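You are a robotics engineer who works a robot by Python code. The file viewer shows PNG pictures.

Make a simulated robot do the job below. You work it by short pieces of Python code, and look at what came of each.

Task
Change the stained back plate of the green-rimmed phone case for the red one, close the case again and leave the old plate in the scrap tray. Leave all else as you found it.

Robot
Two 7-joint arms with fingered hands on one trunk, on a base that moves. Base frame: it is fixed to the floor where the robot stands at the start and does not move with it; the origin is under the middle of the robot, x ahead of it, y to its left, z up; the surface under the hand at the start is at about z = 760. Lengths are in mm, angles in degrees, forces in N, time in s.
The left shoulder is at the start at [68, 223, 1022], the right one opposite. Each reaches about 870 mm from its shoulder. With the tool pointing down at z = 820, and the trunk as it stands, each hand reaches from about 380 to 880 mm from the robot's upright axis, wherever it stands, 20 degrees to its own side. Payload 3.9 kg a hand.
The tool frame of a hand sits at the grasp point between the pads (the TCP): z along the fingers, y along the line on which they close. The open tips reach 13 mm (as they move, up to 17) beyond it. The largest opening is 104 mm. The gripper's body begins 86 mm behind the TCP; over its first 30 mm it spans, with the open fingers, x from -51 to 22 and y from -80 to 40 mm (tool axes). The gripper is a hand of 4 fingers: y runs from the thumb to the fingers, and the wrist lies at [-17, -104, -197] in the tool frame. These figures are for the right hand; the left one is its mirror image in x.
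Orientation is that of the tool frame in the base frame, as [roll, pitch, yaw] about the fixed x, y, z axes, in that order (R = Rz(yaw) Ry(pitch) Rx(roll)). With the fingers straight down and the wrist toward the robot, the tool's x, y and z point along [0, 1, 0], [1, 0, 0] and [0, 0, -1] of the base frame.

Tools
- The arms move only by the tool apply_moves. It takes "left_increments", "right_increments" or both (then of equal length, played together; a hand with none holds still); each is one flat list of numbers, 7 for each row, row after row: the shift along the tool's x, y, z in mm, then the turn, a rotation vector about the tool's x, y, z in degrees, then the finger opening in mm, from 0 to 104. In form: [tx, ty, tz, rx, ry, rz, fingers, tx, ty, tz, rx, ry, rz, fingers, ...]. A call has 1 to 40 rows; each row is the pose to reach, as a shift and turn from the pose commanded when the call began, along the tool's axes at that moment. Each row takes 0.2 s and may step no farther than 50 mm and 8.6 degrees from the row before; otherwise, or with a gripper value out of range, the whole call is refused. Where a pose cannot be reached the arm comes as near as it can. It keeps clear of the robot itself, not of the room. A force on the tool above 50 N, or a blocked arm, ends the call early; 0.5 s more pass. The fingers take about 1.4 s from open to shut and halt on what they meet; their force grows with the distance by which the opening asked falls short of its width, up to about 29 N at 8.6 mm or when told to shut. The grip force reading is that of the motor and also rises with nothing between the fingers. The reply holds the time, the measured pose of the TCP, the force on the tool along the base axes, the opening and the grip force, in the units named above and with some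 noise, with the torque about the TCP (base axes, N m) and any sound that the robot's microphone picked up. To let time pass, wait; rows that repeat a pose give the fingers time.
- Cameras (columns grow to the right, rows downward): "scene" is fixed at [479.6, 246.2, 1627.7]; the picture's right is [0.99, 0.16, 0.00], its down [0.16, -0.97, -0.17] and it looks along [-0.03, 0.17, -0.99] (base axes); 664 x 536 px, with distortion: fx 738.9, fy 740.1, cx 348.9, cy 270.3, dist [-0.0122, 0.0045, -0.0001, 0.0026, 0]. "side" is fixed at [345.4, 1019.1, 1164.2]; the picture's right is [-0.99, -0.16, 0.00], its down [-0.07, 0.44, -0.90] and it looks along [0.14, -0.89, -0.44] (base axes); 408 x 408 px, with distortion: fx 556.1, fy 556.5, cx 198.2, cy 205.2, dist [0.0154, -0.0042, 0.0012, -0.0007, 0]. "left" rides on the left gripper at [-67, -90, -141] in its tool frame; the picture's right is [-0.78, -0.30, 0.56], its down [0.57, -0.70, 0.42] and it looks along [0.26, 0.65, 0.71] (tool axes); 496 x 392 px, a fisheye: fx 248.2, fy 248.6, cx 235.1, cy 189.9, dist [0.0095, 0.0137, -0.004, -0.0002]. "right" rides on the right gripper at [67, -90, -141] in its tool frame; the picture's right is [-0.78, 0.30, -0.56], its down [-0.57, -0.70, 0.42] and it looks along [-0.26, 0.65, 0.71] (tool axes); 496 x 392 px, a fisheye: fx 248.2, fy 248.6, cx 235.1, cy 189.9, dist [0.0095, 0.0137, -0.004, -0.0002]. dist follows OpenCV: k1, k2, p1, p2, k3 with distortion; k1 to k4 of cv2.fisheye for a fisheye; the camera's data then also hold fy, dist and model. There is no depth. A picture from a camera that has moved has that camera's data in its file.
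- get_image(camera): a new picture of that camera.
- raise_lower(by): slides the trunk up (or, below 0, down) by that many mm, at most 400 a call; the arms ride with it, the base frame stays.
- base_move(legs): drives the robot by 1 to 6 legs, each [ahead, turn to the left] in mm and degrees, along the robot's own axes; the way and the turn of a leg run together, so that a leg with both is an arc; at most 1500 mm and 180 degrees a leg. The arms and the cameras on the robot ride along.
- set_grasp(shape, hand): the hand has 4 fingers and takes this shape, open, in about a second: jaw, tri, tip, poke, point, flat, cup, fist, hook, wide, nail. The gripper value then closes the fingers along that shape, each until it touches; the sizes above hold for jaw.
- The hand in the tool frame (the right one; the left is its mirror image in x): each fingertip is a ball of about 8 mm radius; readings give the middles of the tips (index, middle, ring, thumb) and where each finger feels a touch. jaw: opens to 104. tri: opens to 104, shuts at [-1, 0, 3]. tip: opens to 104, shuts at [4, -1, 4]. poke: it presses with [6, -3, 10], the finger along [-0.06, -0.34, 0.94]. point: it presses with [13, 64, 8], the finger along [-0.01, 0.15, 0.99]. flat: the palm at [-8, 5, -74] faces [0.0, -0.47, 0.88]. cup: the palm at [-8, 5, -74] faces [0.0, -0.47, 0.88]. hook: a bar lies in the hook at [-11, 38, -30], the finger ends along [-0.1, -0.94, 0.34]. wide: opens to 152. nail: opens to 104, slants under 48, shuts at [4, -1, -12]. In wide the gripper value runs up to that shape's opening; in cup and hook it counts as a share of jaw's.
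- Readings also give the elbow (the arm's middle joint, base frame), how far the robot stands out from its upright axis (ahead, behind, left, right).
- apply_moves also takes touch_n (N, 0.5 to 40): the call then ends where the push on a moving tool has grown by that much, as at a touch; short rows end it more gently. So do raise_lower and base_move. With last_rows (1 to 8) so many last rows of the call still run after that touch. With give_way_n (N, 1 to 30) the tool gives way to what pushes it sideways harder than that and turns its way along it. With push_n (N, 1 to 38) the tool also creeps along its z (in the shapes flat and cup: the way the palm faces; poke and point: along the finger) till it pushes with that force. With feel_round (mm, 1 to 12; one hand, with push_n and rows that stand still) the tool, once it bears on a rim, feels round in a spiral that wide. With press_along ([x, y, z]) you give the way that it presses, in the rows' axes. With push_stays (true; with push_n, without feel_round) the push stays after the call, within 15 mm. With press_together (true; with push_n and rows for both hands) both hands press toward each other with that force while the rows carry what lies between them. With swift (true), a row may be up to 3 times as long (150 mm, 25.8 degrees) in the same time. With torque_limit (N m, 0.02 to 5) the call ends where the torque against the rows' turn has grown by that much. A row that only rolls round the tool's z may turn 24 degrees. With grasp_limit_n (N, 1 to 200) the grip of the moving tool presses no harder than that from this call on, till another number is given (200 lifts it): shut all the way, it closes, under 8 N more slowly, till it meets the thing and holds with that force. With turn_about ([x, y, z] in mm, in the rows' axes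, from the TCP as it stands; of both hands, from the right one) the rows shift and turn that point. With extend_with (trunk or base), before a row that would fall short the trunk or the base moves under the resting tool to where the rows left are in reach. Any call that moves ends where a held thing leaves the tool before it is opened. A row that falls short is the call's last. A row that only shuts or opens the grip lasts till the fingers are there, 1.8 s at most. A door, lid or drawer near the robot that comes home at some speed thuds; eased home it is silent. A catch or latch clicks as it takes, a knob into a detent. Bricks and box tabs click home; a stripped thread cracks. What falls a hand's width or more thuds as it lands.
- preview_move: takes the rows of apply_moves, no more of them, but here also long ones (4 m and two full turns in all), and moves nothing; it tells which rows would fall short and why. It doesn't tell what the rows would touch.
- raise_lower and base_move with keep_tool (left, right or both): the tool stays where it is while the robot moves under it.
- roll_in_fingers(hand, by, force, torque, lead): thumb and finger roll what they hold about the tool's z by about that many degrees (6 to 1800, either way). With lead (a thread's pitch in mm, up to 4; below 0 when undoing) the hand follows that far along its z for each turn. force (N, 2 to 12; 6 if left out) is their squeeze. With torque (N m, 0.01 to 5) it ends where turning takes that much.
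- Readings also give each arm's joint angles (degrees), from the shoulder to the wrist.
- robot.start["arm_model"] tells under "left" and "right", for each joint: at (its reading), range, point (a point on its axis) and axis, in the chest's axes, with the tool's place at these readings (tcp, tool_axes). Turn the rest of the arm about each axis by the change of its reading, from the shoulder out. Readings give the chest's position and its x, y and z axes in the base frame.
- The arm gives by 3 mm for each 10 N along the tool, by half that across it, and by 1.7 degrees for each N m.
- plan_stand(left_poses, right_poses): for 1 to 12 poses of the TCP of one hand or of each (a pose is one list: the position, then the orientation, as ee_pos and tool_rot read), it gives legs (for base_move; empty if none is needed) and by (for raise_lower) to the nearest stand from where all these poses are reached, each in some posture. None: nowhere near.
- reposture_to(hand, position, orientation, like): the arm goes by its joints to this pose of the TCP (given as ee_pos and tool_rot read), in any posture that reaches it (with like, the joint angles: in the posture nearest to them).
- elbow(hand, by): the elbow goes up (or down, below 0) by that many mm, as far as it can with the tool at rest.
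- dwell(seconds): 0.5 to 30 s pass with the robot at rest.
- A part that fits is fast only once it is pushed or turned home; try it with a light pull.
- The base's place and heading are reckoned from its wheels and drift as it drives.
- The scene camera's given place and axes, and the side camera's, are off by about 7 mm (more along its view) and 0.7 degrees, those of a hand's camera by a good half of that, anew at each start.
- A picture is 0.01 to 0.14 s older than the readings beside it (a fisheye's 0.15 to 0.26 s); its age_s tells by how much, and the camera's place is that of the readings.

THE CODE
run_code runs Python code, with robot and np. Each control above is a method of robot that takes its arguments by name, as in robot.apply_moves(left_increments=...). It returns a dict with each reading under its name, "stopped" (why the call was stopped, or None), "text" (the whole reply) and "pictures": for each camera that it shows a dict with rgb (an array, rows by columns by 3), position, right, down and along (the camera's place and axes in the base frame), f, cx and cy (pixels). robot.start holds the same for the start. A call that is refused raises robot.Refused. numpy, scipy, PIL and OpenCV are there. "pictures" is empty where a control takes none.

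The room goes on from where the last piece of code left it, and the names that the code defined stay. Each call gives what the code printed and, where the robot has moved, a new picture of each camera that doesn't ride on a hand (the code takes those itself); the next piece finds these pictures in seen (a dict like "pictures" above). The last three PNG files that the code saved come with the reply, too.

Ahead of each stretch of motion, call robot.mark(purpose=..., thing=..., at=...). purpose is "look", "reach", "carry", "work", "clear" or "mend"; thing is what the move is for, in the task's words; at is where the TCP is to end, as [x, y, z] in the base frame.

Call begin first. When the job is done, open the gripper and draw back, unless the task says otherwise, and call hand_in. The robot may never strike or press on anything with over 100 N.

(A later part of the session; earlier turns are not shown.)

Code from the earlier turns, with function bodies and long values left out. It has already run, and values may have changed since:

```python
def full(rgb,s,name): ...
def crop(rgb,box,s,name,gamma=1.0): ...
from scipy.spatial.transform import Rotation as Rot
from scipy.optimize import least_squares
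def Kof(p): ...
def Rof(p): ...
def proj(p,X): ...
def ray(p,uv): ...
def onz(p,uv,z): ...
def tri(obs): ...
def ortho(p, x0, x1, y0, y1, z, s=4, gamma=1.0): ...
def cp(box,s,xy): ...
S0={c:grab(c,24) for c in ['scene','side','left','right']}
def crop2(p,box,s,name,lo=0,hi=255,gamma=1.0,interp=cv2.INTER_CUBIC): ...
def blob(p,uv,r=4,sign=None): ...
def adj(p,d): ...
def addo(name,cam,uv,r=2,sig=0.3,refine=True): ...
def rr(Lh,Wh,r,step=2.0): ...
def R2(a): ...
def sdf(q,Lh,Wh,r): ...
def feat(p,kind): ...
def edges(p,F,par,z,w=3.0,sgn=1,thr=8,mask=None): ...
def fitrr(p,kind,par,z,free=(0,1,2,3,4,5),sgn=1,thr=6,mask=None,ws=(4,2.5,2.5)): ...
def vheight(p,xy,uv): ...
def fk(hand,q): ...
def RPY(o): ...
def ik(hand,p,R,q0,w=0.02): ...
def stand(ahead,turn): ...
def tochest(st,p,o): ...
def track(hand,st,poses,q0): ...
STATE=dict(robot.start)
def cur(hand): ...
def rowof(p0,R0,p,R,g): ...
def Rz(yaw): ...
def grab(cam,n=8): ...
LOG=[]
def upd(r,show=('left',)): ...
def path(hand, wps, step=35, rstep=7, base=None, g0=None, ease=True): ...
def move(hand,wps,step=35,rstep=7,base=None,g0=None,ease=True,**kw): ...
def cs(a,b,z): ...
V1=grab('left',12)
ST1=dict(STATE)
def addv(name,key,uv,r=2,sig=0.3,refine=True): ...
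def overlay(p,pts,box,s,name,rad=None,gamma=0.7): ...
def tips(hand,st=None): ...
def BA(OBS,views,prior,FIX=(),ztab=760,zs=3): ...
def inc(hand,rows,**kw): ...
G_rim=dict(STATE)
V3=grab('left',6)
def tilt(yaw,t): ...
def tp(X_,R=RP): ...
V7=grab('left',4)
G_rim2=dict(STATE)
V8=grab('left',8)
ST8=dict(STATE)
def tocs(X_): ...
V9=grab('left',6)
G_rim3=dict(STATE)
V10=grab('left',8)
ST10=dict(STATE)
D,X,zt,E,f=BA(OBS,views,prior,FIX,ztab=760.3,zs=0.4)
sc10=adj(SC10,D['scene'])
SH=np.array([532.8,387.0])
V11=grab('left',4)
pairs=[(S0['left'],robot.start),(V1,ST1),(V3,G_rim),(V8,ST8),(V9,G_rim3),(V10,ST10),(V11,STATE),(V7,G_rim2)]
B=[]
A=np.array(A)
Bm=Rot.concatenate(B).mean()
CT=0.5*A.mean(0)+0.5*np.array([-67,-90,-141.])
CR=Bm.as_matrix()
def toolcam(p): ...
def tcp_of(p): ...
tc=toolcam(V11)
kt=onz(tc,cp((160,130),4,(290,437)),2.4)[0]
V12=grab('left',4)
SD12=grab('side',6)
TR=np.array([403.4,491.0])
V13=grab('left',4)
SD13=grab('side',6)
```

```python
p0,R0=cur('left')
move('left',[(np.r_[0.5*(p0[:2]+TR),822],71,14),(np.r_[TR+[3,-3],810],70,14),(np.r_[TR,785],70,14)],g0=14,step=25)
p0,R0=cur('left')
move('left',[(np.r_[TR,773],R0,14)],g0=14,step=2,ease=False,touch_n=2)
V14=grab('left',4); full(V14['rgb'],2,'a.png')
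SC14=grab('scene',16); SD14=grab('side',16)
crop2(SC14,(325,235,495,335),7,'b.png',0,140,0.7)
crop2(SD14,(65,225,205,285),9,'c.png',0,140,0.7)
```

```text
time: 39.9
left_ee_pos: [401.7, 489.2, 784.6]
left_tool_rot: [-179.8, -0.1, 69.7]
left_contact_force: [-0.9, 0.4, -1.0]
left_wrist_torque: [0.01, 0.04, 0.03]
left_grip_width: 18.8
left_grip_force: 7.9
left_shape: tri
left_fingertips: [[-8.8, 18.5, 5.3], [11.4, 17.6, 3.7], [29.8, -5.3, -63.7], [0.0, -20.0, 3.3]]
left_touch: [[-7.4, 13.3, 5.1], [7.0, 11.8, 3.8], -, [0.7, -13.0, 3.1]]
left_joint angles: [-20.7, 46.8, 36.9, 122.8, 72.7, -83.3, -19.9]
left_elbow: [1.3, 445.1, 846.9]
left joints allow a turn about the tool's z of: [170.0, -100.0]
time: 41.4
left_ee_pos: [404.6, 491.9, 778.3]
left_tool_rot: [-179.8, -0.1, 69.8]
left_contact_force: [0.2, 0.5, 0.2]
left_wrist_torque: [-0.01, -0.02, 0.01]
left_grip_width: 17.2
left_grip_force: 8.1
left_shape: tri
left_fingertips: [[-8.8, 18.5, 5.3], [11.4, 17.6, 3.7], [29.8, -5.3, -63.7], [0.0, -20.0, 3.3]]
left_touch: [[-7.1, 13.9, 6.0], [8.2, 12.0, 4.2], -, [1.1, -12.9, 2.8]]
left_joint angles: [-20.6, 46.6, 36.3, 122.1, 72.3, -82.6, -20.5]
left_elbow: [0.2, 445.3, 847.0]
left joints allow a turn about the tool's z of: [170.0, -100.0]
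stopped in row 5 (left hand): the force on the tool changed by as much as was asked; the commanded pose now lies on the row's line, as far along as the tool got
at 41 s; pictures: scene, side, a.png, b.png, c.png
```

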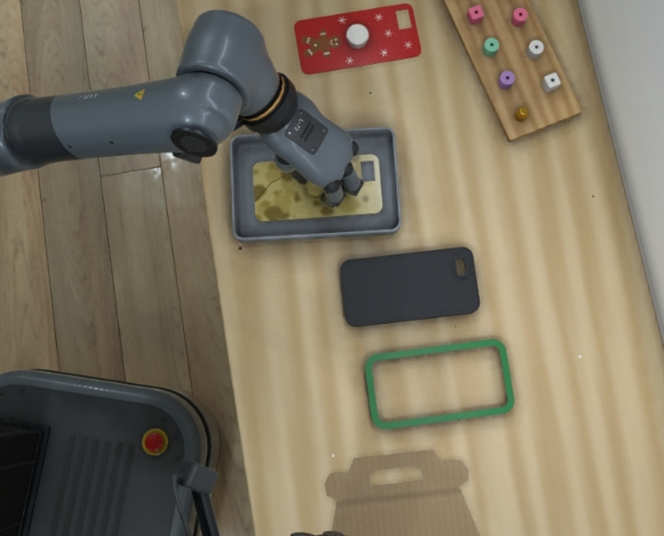

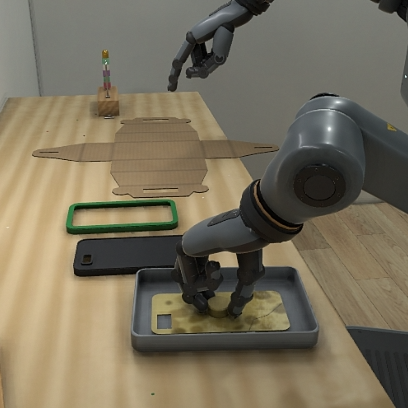

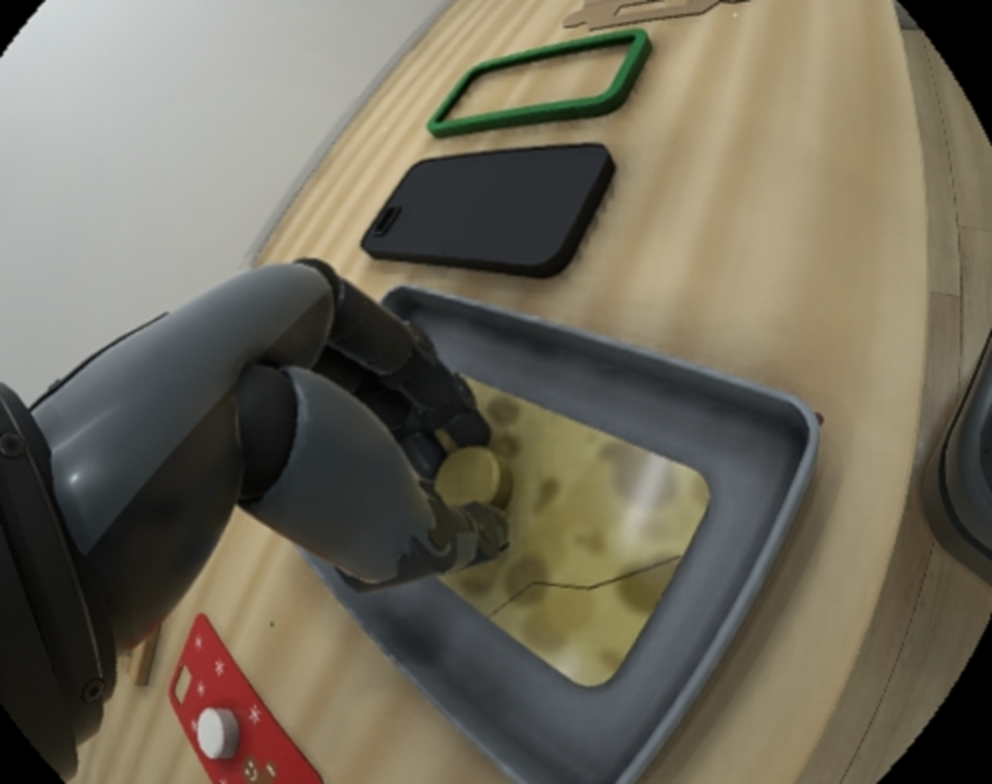

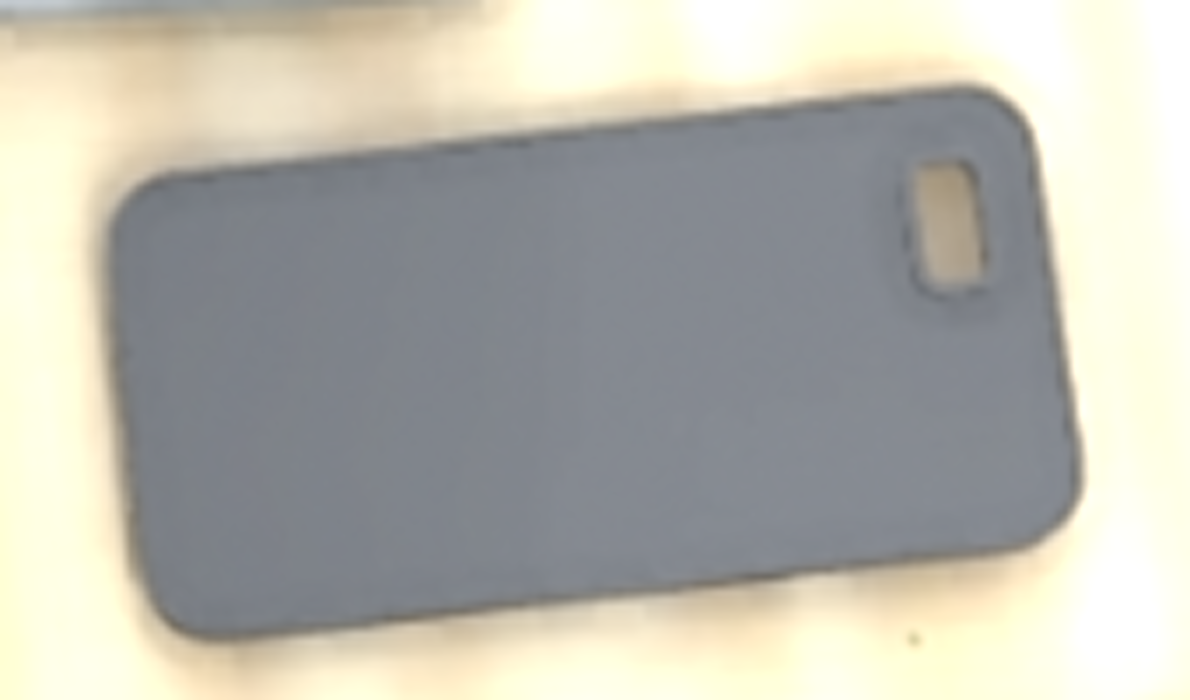

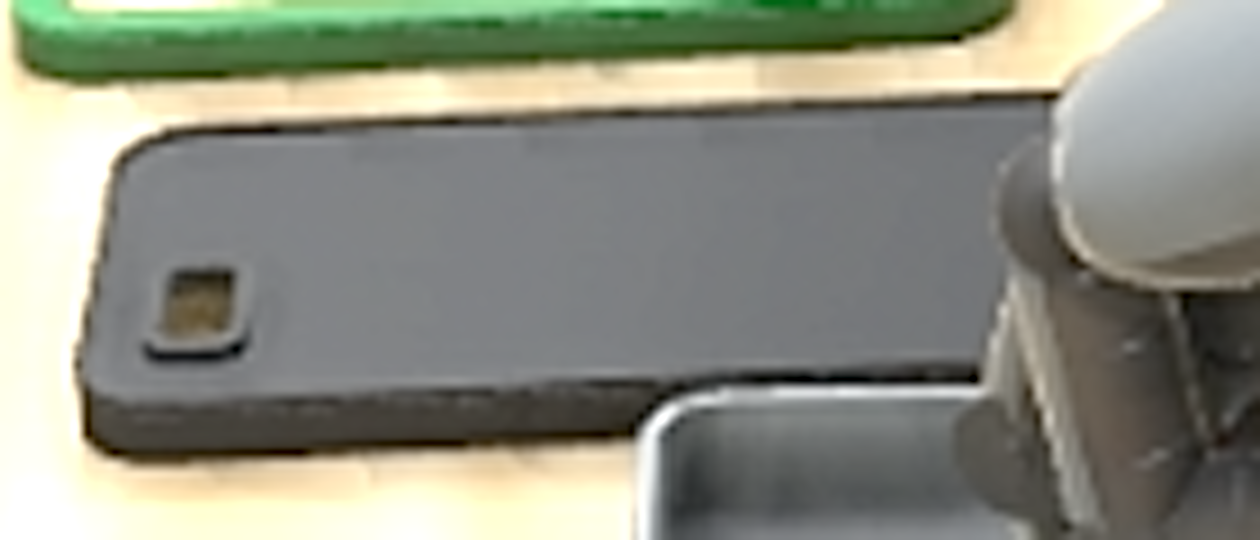

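```python
sc14=adj(SC14,D['scene'])
a=fitrr(sc14,'dark',[532.8,387,16.3,79.5,39.7,12.5],768.5,ws=(3,2,2)); print('shell',a); SHELL=a[0]
print('ring hole',fitrr(sc14,'R',np.r_[SH+R2(16.3)@[63,16.3],16.3,5,9.5,2],770.5,free=(0,1,3,4),sgn=-1,ws=(2.5,2,2),thr=3))
a=fitrr(sc14,'G',[423,695,18.7,77,37,10],761.8); print('red',a); RED=a[0]
h=fitrr(sc14,'G',[478,730,RED[2],8,12.5,.5],761.8,free=(0,1,3,4),sgn=-1); print('window',h,(h[0][:2]-RED[:2])@R2(RED[2]))
a=fitrr(sc14,'R',[580,280,16.8,75,35.3,8.3],771.5,sgn=-1); print('rim',a); RIM=a[0]
G_tray=dict(STATE)
robot.mark(purpose='clear',thing='stained back plate',at=[404,492,800])
inc('left',[[0,0,-0.5,0,0,0,46]])
p0,R0=cur('left')
RY=72+RED[2]-16.3
robot.mark(purpose='reach',thing='knob of the red plate',at=[float(RED[0]),float(RED[1]),775])
move('left',[(p0+[0,3,30],70,46),(np.r_[412,590,830],72,46),(np.r_[RED[:2]+[0,-6],806],RY,46),(np.r_[RED[:2],794],RY,46)],g0=46,step=28)
V15=grab('left',8); ST15=dict(STATE); overlay(adj(V15,D['left']),tips('left')[[0,1,3]],(130,110,430,380),4,'a.png',8)
```

```text
shell (array([531.84, 387.19,  15.25,  81.04,  40.55,  15.54]), 192, 0.08)
ring hole (array([588.79, 419.04,  16.3 ,   4.66,   9.86,   2.  ]), 192, 0.08)
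red (array([423.96, 693.35,  18.61,  76.94,  37.52,  10.32]), 192, 0.09)
window (array([478.21, 728.42,  18.61,   8.05,  12.74,   0.5 ]), 192, 0.09) [62.61 15.92]
rim (array([581.18, 279.45,  16.19,  74.23,  34.63,   8.18]), 192, 0.17)
time: 42.9
left_ee_pos: [403.5, 490.9, 780.4]
left_tool_rot: [-179.8, -0.1, 69.7]
left_contact_force: [0.2, -0.4, 0.5]
left_wrist_torque: [-0.01, 0.0, -0.02]
left_grip_width: 46.2
left_grip_force: 0.0
left_shape: tri
left_fingertips: [[-10.1, 30.0, 3.8], [11.2, 30.7, 4.1], [30.8, -7.5, -55.2], [-0.1, -31.6, 2.5]]
left_joint angles: [-20.8, 46.5, 36.4, 122.5, 72.3, -82.7, -20.3]
left_elbow: [0.2, 445.3, 847.0]
left joints allow a turn about the tool's z of: [170.0, -100.0]
time: 45.3
left_ee_pos: [423.8, 694.2, 794.7]
left_tool_rot: [-179.9, 0.0, 74.2]
left_contact_force: [0.6, -0.1, 0.1]
left_wrist_torque: [0.05, -0.01, 0.03]
left_grip_width: 46.3
left_grip_force: 0.1
left_shape: tri
left_fingertips: [[-10.1, 30.0, 3.8], [11.2, 30.7, 4.1], [29.9, -6.9, -53.8], [-0.1, -31.6, 2.5]]
left_joint angles: [-1.6, 63.9, 35.7, 73.6, 79.8, -85.1, -44.8]
left_elbow: [88.2, 488.6, 913.2]
left joints allow a turn about the tool's z of: [40.0, -140.0]
at 45 s; pictures: scene, side, a.png
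```

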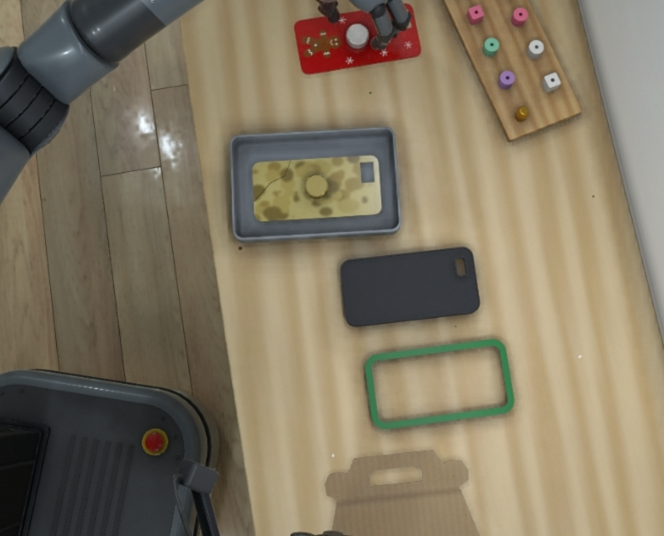

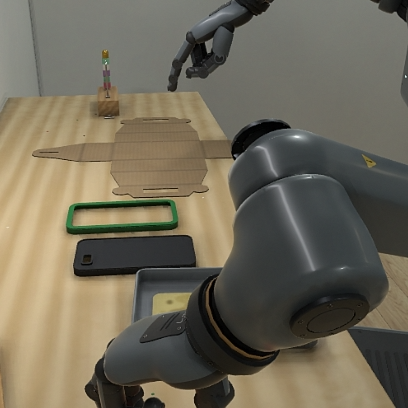

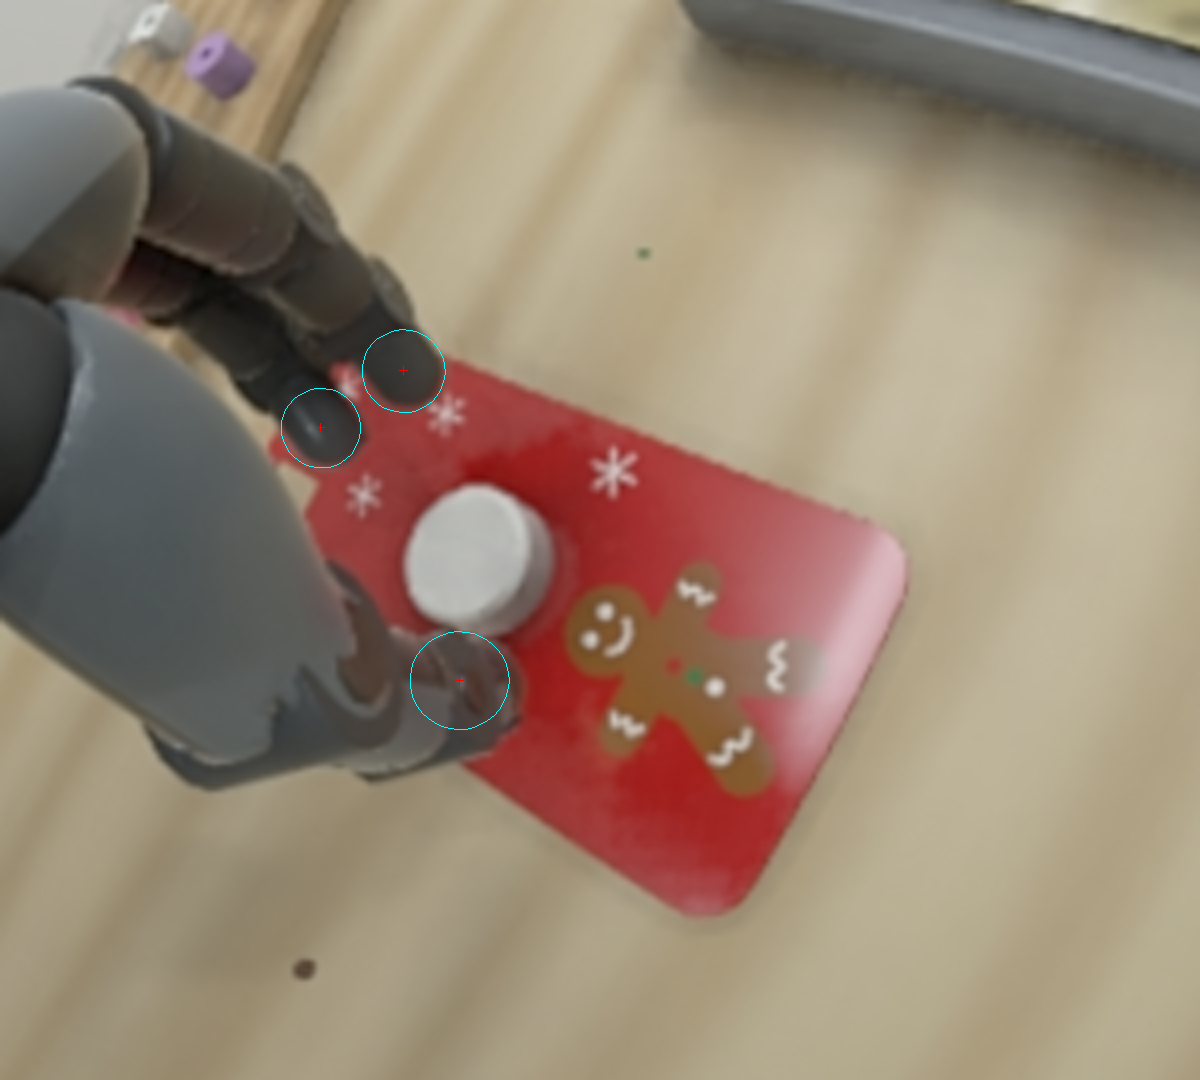

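```python
c15=adj(V15,D['left'])
mk=lambda q,n:q[0]<-15 or (q[1]<0 and q[0]<35)
a=fitrr(c15,'red',RED,761.8,free=(0,1,2,4),mask=mk); print(a)
print(onz(c15,cp((130,110),4,(467,557)),772.3), tcp_of(V15)[0])
print('shell before',fitrr(sc10,'dark',SHELL,768.5,free=(0,1,2),ws=(1.5,1,1),mask=lambda q,n:q[1]<0 or abs(q[0])>65))
pt,Rt=tcp_of(V15)
off=np.r_[a[0][:2],0]-np.r_[pt[:2],0]-Rt@np.array([0.5,0.3,0]); off[2]=0; print('off',off)
p0,R0=cur('left')
move('left',[(p0+off+[0,0,-14],R0,45),(p0+off+[0,0,-24],R0,45)],g0=46,step=3,ease=False,touch_n=2)
V16=grab('left',6); tc=toolcam(V16)
overlay(tc,np.array(STATE['left_fingertips'])[[0,1,3]],(160,130,400,370),4,'a.png',8)
```

```text
(array([423.05, 694.1 ,  18.74,  76.94,  36.71,  10.32]), 104, 0.07)
[[421.9  693.95 772.3 ]] [422.93 693.06 793.67]
shell before (array([532.37, 386.98,  16.08,  81.04,  40.55,  15.54]), 131, 0.1)
off [-0.3   0.64  0.  ]
time: 47.6
left_ee_pos: [423.0, 695.2, 774.8]
left_tool_rot: [-179.8, 0.0, 74.2]
left_contact_force: [0.2, -0.4, 0.5]
left_wrist_torque: [0.01, 0.05, -0.02]
left_grip_width: 45.7
left_grip_force: 0.0
left_shape: tri
left_fingertips: [[-9.6, 29.9, 4.0], [11.2, 30.7, 4.1], [29.9, -6.9, -53.8], [-0.1, -31.6, 2.5]]
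left_touch: [-, -, -, [-4.4, -36.2, 13.1]]
left_joint angles: [-1.7, 62.4, 34.7, 72.9, 79.0, -83.4, -46.2]
left_elbow: [87.4, 488.5, 907.4]
left joints allow a turn about the tool's z of: [40.0, -140.0]
stopped in row 9 (left hand): the force on the tool changed by as much as was asked; the commanded pose now lies on the row's line, as far along as the tool got
at 48 s; pictures: scene, side, a.png
```

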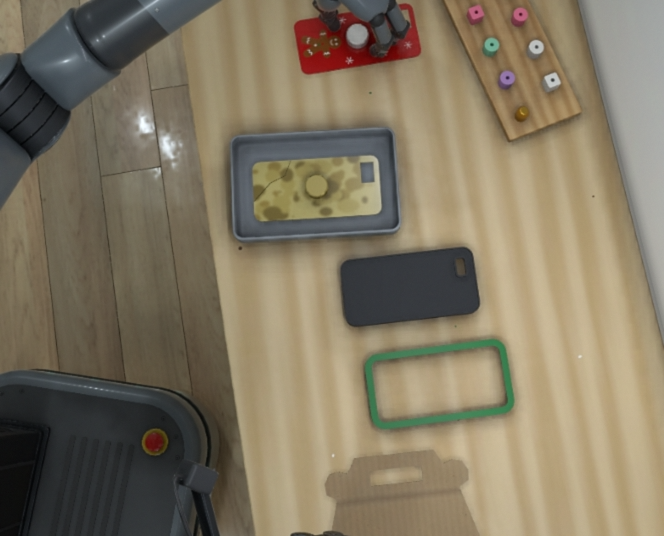

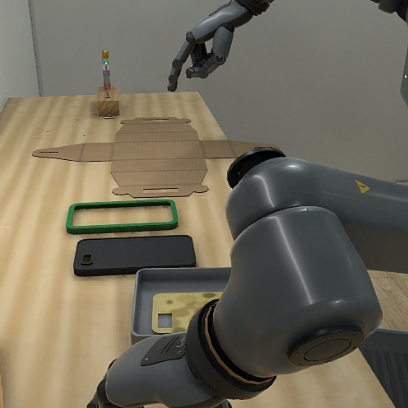

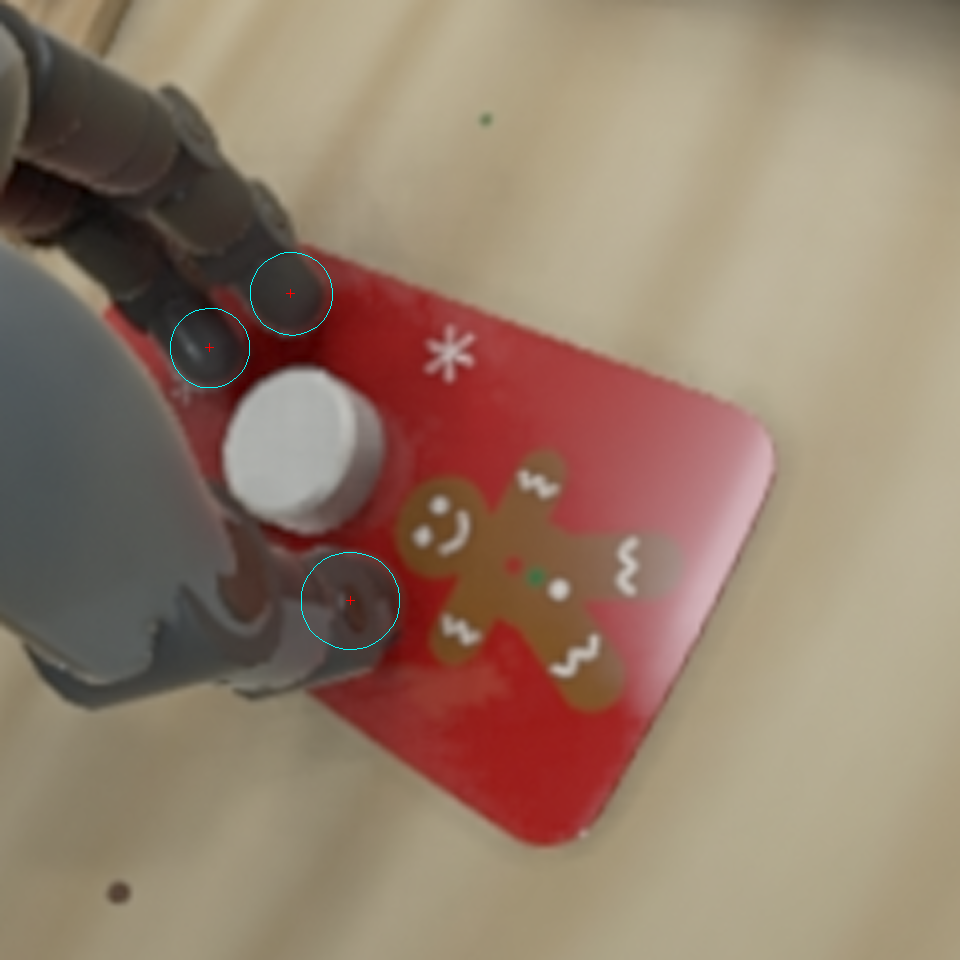

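```python
inc('left',[[0,0,0,0,0,0,36],[0,0,0,0,0,0,14],[0,0,0,0,0,0,14]],grasp_limit_n=8)
V17=grab('left',4); crop2(V17,(160,130,400,370),4,'a.png',gamma=0.7)
print(STATE['left_touch'] if 'left_touch' in STATE else '')
```

```text
time: 49.7
left_ee_pos: [423.0, 695.2, 775.1]
left_tool_rot: [-179.9, 0.0, 74.2]
left_contact_force: [-0.4, 0.2, 1.0]
left_mean force: [-0.12, 0.09, 0.66]
left_wrist_torque: [-0.04, -0.02, 0.0]
left_grip_width: 19.5
left_grip_force: 8.1
left_shape: tri
left_fingertips: [[-8.5, 16.7, 3.5], [11.2, 16.9, 4.3], [30.6, -6.3, -60.4], [0.5, -20.7, 2.7]]
left_touch: [[-6.7, 13.7, 5.7], [8.0, 11.7, 3.9], -, [1.1, -12.8, 2.5]]
left_joint angles: [-1.7, 62.4, 34.8, 72.9, 79.1, -83.4, -46.2]
left_elbow: [87.4, 488.5, 907.4]
left joints allow a turn about the tool's z of: [40.0, -140.0]
[[-6.7, 13.7, 5.7], [8.0, 11.7, 3.9], None, [1.1, -12.8, 2.5]]
at 50 s; pictures: scene, side, a.png
```

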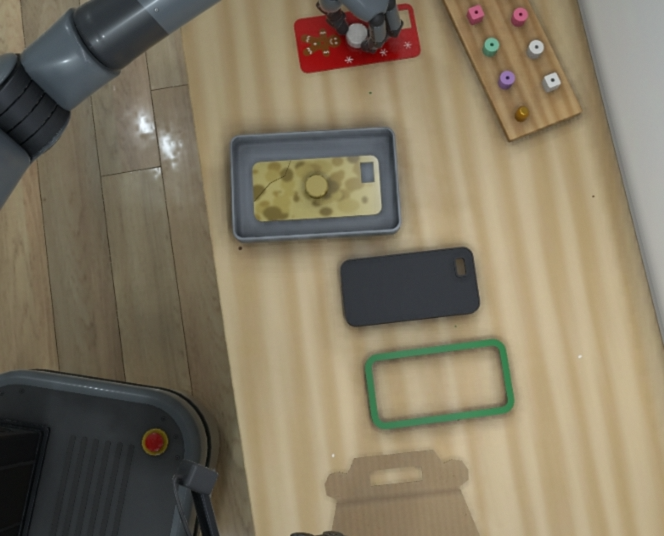

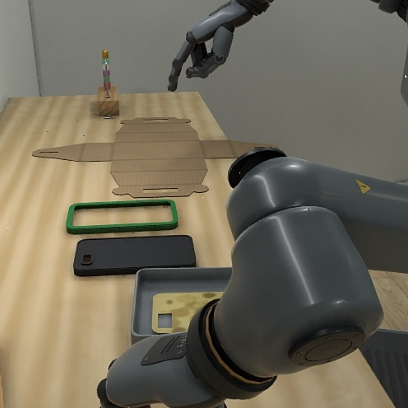

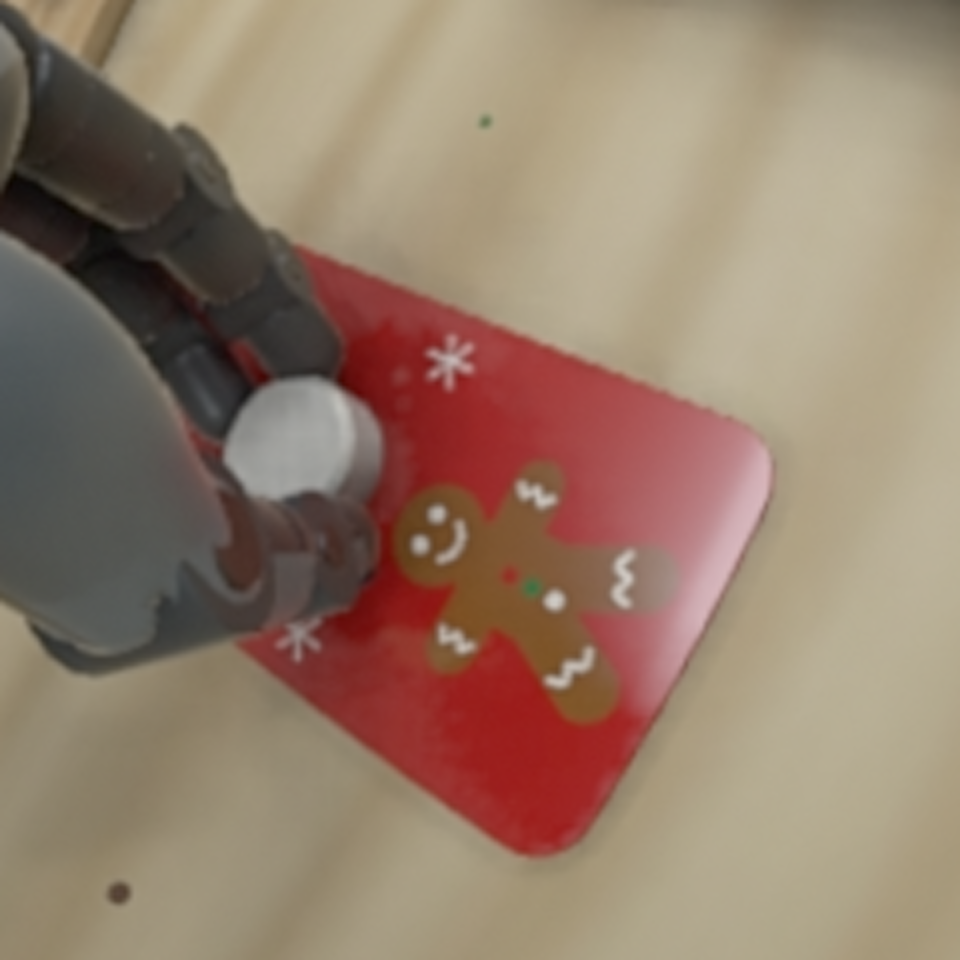

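```python
robot.mark(purpose='carry',thing='red back plate onto the phone case shell',at=[532,387,785])
p0,R0=cur('left')
move('left',[(p0+[0,0,14],R0,14),(np.r_[435,665,818],74,14),(np.r_[485,520,830],73,14),(np.r_[528,398,814],71.6,14),(np.r_[531.8,387.2,794],71.5,14)],g0=14,step=26)
V18=grab('left',8); SC18=grab('scene',12); SD18=grab('side',12)
crop2(V18,(160,130,400,370),4,'a.png',gamma=0.7); crop2(SC18,(325,235,495,335),7,'b.png',0,200,0.7); crop2(SD18,(65,215,205,285),9,'c.png',0,200,0.7)
```

```text
time: 53.2
left_ee_pos: [533.3, 386.4, 795.1]
left_tool_rot: [179.5, -0.1, 71.9]
left_contact_force: [-0.4, -1.0, -1.0]
left_wrist_torque: [0.0, 0.0, 0.01]
left_grip_width: 19.8
left_grip_force: 8.2
left_shape: tri
left_fingertips: [[-8.7, 18.8, 4.2], [11.2, 16.9, 4.3], [29.8, -5.2, -64.0], [0.5, -20.7, 2.7]]
left_touch: [[-5.5, 12.2, 4.3], [8.0, 12.6, 3.9], -, [1.4, -12.5, 2.9]]
left_joint angles: [2.6, 54.1, 8.6, 117.5, 59.7, -77.1, 1.4]
left_elbow: [112.8, 458.3, 860.5]
left joints allow a turn about the tool's z of: [180.0, -150.0]
at 53 s; pictures: scene, side, a.png, b.png, c.png
```

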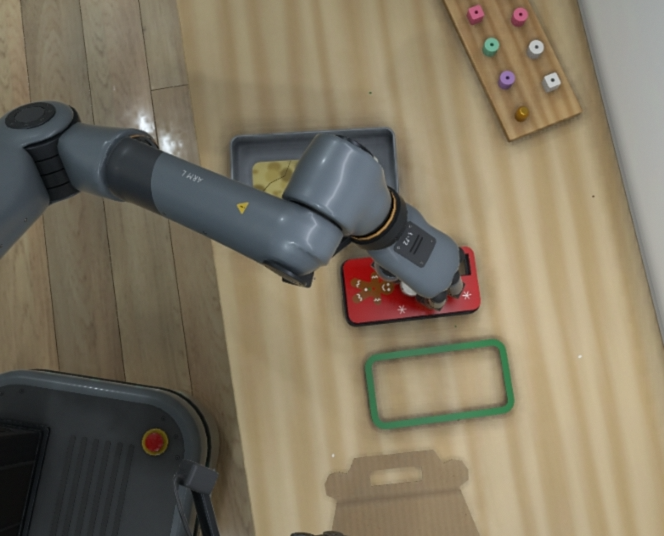

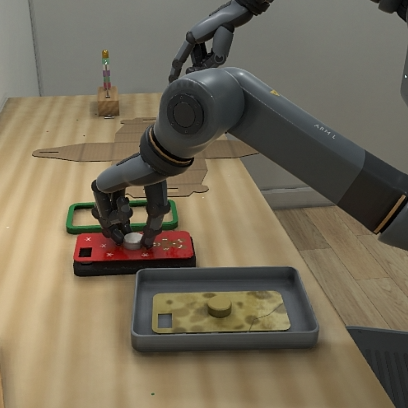

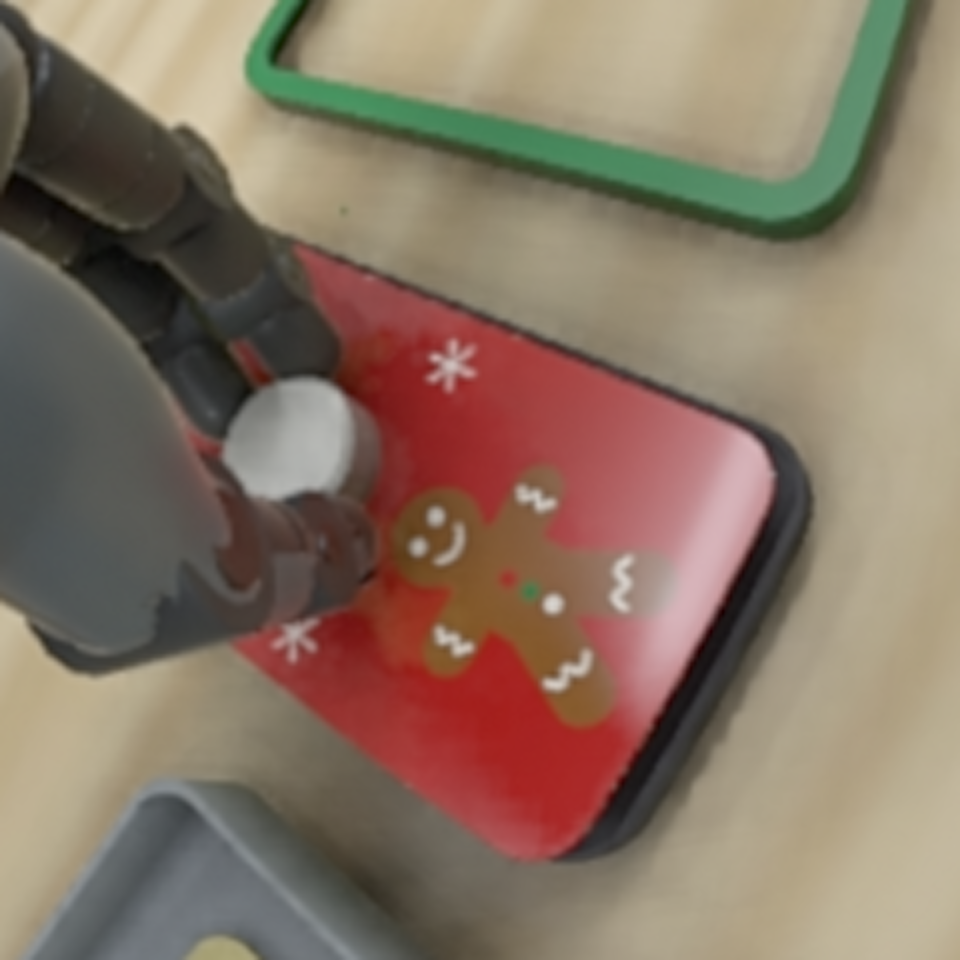

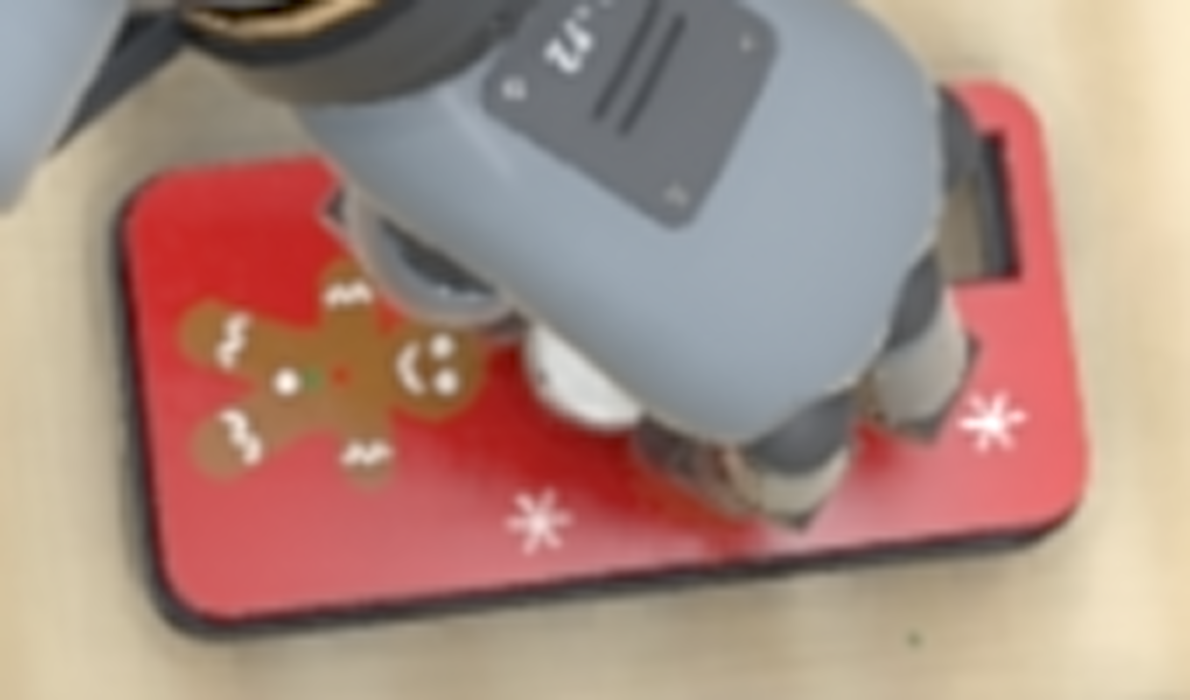

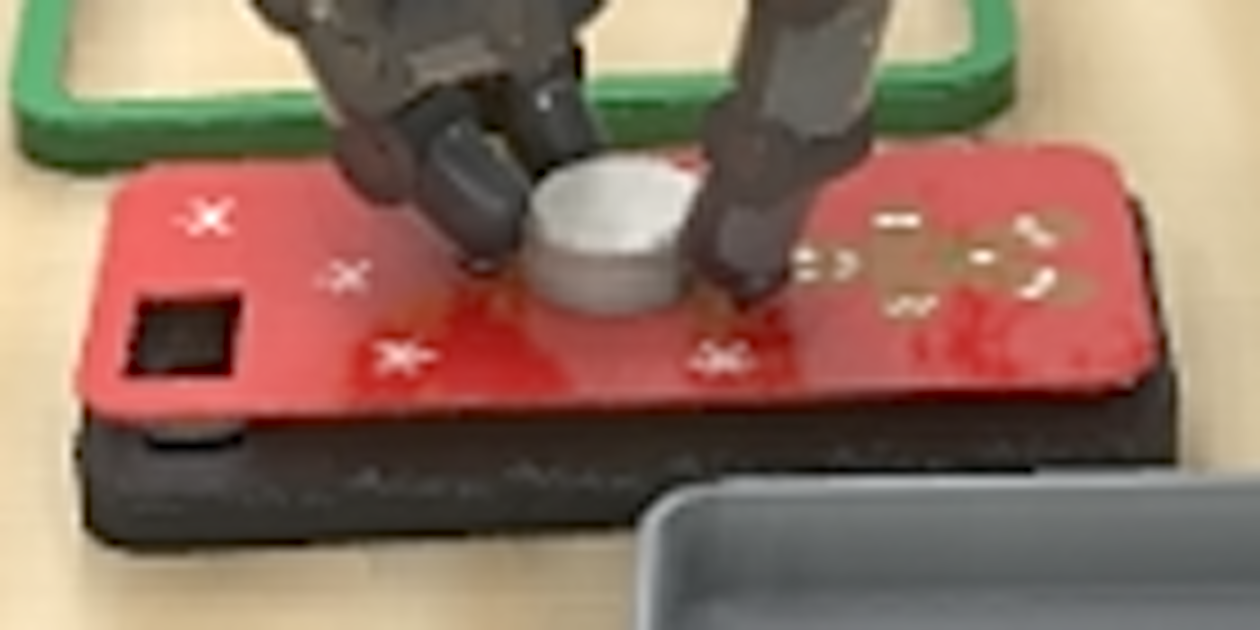

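```python
sc18=adj(SC18,D['scene']); sd18=adj(SD18,D['side']); c18=adj(V18,D['left'])
# plate-frame coordinates of printed marks, from the scene picture of the plate on the table
def wblob(p,uv,r=3):
    a=(p['f32'] if 'f32' in p else p['rgb'].astype(np.float32))@np.array([.3,.59,.11],np.float32); uv=np.array(uv,float)
    for it in range(5):
        yy,xx=np.mgrid[int(uv[1])-r-3:int(uv[1])+r+5,int(uv[0])-r-3:int(uv[0])+r+5]; d=np.hypot(xx-uv[0],yy-uv[1]); w=a[yy,xx]
        bg=np.median(w[(d>r)&(d<r+2)]); ww=np.clip(w-bg-0.2*(w[d<r].max()-bg),0,None)*np.clip(r+0.5-d,0,1)
        uv=np.array([(ww*xx).sum(),(ww*yy).sum()])/ww.sum()
    return uv
marks={'s1':((373,121),5),'s2':((592,102),5),'s3':((417,363),5),'s4':((623,316),5),'s5':((768,268),5),'s6':((649,199),5),'btn':((212,270),2)}
MK={}
for k,(xy,r) in marks.items():
    b=wblob(SC14,cp((280,0),6,xy),r); MK[k]=(onz(sc14,b,761.8)[0][:2]-RED[:2])@R2(RED[2])
print(MK)
def platepts(x,P_): 
    R=Rot.from_euler('xyz',x[3:],degrees=True).as_matrix(); P_=np.atleast_2d(P_); return np.c_[P_,np.zeros(len(P_))]@R.T+x[:3]
def platepose(vs,x0):
    ob=[]
    for p,keys,r in vs:
        for k in keys:
            q=proj(p,platepts(x0,MK[k]))[0]; b=wblob(p,q,r if k!='btn' else max(2,r//2)); ob.append((p,k,b))
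    s=least_squares(lambda x:np.concatenate([proj(p,platepts(x,MK[k]))[0]-b for p,k,b in ob]+[(x[3:5]-x0[3:5])*0.1,(x[2:3]-x0[2:3])*0.05]),x0)
    return s.x,s.fun
x0=np.array([533.3,386.6,782,0,0,15.5])
print(platepose([(sc18,['s3','s5','btn'],5),(sd18,['s1','s2','s5','s6','btn'],4)],x0))
print(platepose([(sc18,['s3','s5','btn'],5),(sd18,['s1','s2','s5','s6','btn'],4),(c18,['s3','btn','s1'],8)],x0))
for z in (781,782): print(z,fitrr(sc18,'red',[533,387,15.5,77,37.5,10.3],z,ws=(3,2,2),mask=lambda q,n:q[1]<0 or abs(q[0])>62))
print(tcp_of(V18)[0])
```

```text
{'s1': array([-14.96,  28.45]), 's2': array([31.88, 24.33]), 's3': array([-14.73, -27.57]), 's4': array([ 29.97, -24.66]), 's5': array([ 61.84, -19.4 ]), 's6': array([39.99,  0.51]), 'btn': array([-53.82,   0.47])}
(array([534.21, 387.78, 781.04,   1.15,  -0.69,  14.96]), array([ 0.49, -0.31,  0.18,  0.29,  0.1 , -0.05,  0.73, -0.11, -0.47,  0.06, -0.02, -0.04,  0.53,  0.05,  0.1 ,  0.1 ,  0.12, -0.07, -0.05]))
(array([534.  , 387.78, 780.94,   1.25,  -0.94,  15.17]), array([ 0.39, -0.28,  0.05,  0.06, -0.07,  0.14,  0.98, -0.04, -0.24,  0.07,  0.07, -0.03,  0.68,  0.08,  0.25,  0.26, -0.4 ,  0.35, -0.21,  0.14,  0.12,
       -0.97,  0.12, -0.09, -0.05]))
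781 (array([533.83, 388.19,  15.24,  77.43,  37.72,  11.06]), 136, 0.06)
782 (array([533.77, 388.02,  15.24,  77.34,  37.68,  11.06]), 136, 0.06)
[533.08 385.91 794.59]
at 53 s; pictures: none, as the robot has not moved
```

```python
TG=np.array([532.4,387.3]); TGA=15.3
pt,Rt=tcp_of(V18)
def rel(hand,dp,rv=(0,0,0),g=14,fr=(1,),Rt=None,**kw):
    Rt=Rt if Rt is not None else cur(hand)[1]
    a=np.r_[Rt.T@np.array(dp,float),Rt.T@np.array(rv,float)]
    return inc(hand,[list(a*f)+[g] for f in fr],**kw)
rel('left',[-1.35,-0.4,-5.8],[-1.0,0.7,0.12],fr=(0.4,0.8,1))
V19=grab('left',8); SC19=grab('scene',12); SD19=grab('side',12)
sc19=adj(SC19,D['scene']); sd19=adj(SD19,D['side']); c19=adj(V19,D['left'])
x0=np.array([532.5,387.3,775,0,0,15.3])
print(platepose([(sc19,['s3','s5','btn'],5),(sd19,['s1','s2','s5','s6','btn'],4)],x0)[0])
print(platepose([(sc19,['s3','s5','btn'],5),(sd19,['s1','s2','s5','s6','btn'],4),(c19,['s3','btn','s1'],8)],x0)[0])
print(fitrr(sc19,'red',[533,387,15.5,77,37.5,10.3],775,ws=(3,2,2),mask=lambda q,n:q[1]<0 or abs(q[0])>62))
crop2(V19,(160,130,400,370),4,'a.png',gamma=0.7); crop2(SC19,(325,235,495,335),7,'b.png',0,200,0.7); crop2(SD19,(65,215,205,285),9,'c.png',0,200,0.7)
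```

```text
time: 53.9
left_ee_pos: [533.5, 386.5, 786.7]
left_tool_rot: [179.9, 1.0, 71.9]
left_contact_force: [-0.4, -0.2, 0.3]
left_wrist_torque: [0.0, 0.02, -0.01]
left_grip_width: 19.8
left_grip_force: 8.5
left_shape: tri
left_fingertips: [[-8.7, 18.8, 4.2], [11.2, 16.9, 4.3], [29.8, -5.2, -64.0], [0.5, -20.7, 2.7]]
left_touch: [[-5.8, 11.8, 2.8], [7.6, 11.5, 4.2], -, [0.5, -13.8, 2.8]]
left_joint angles: [2.7, 53.8, 8.3, 116.7, 60.3, -77.1, 1.2]
left_elbow: [110.3, 458.5, 857.6]
left joints allow a turn about the tool's z of: [180.0, -150.0]
[532.99 386.96 775.12   0.82  -0.05  15.29]
[532.8  387.4  775.38   0.87   0.02  15.26]
(array([533.01, 387.62,  15.13,  77.33,  37.7 ,  10.92]), 135, 0.04)
at 54 s; pictures: scene, side, a.png, b.png, c.png
```

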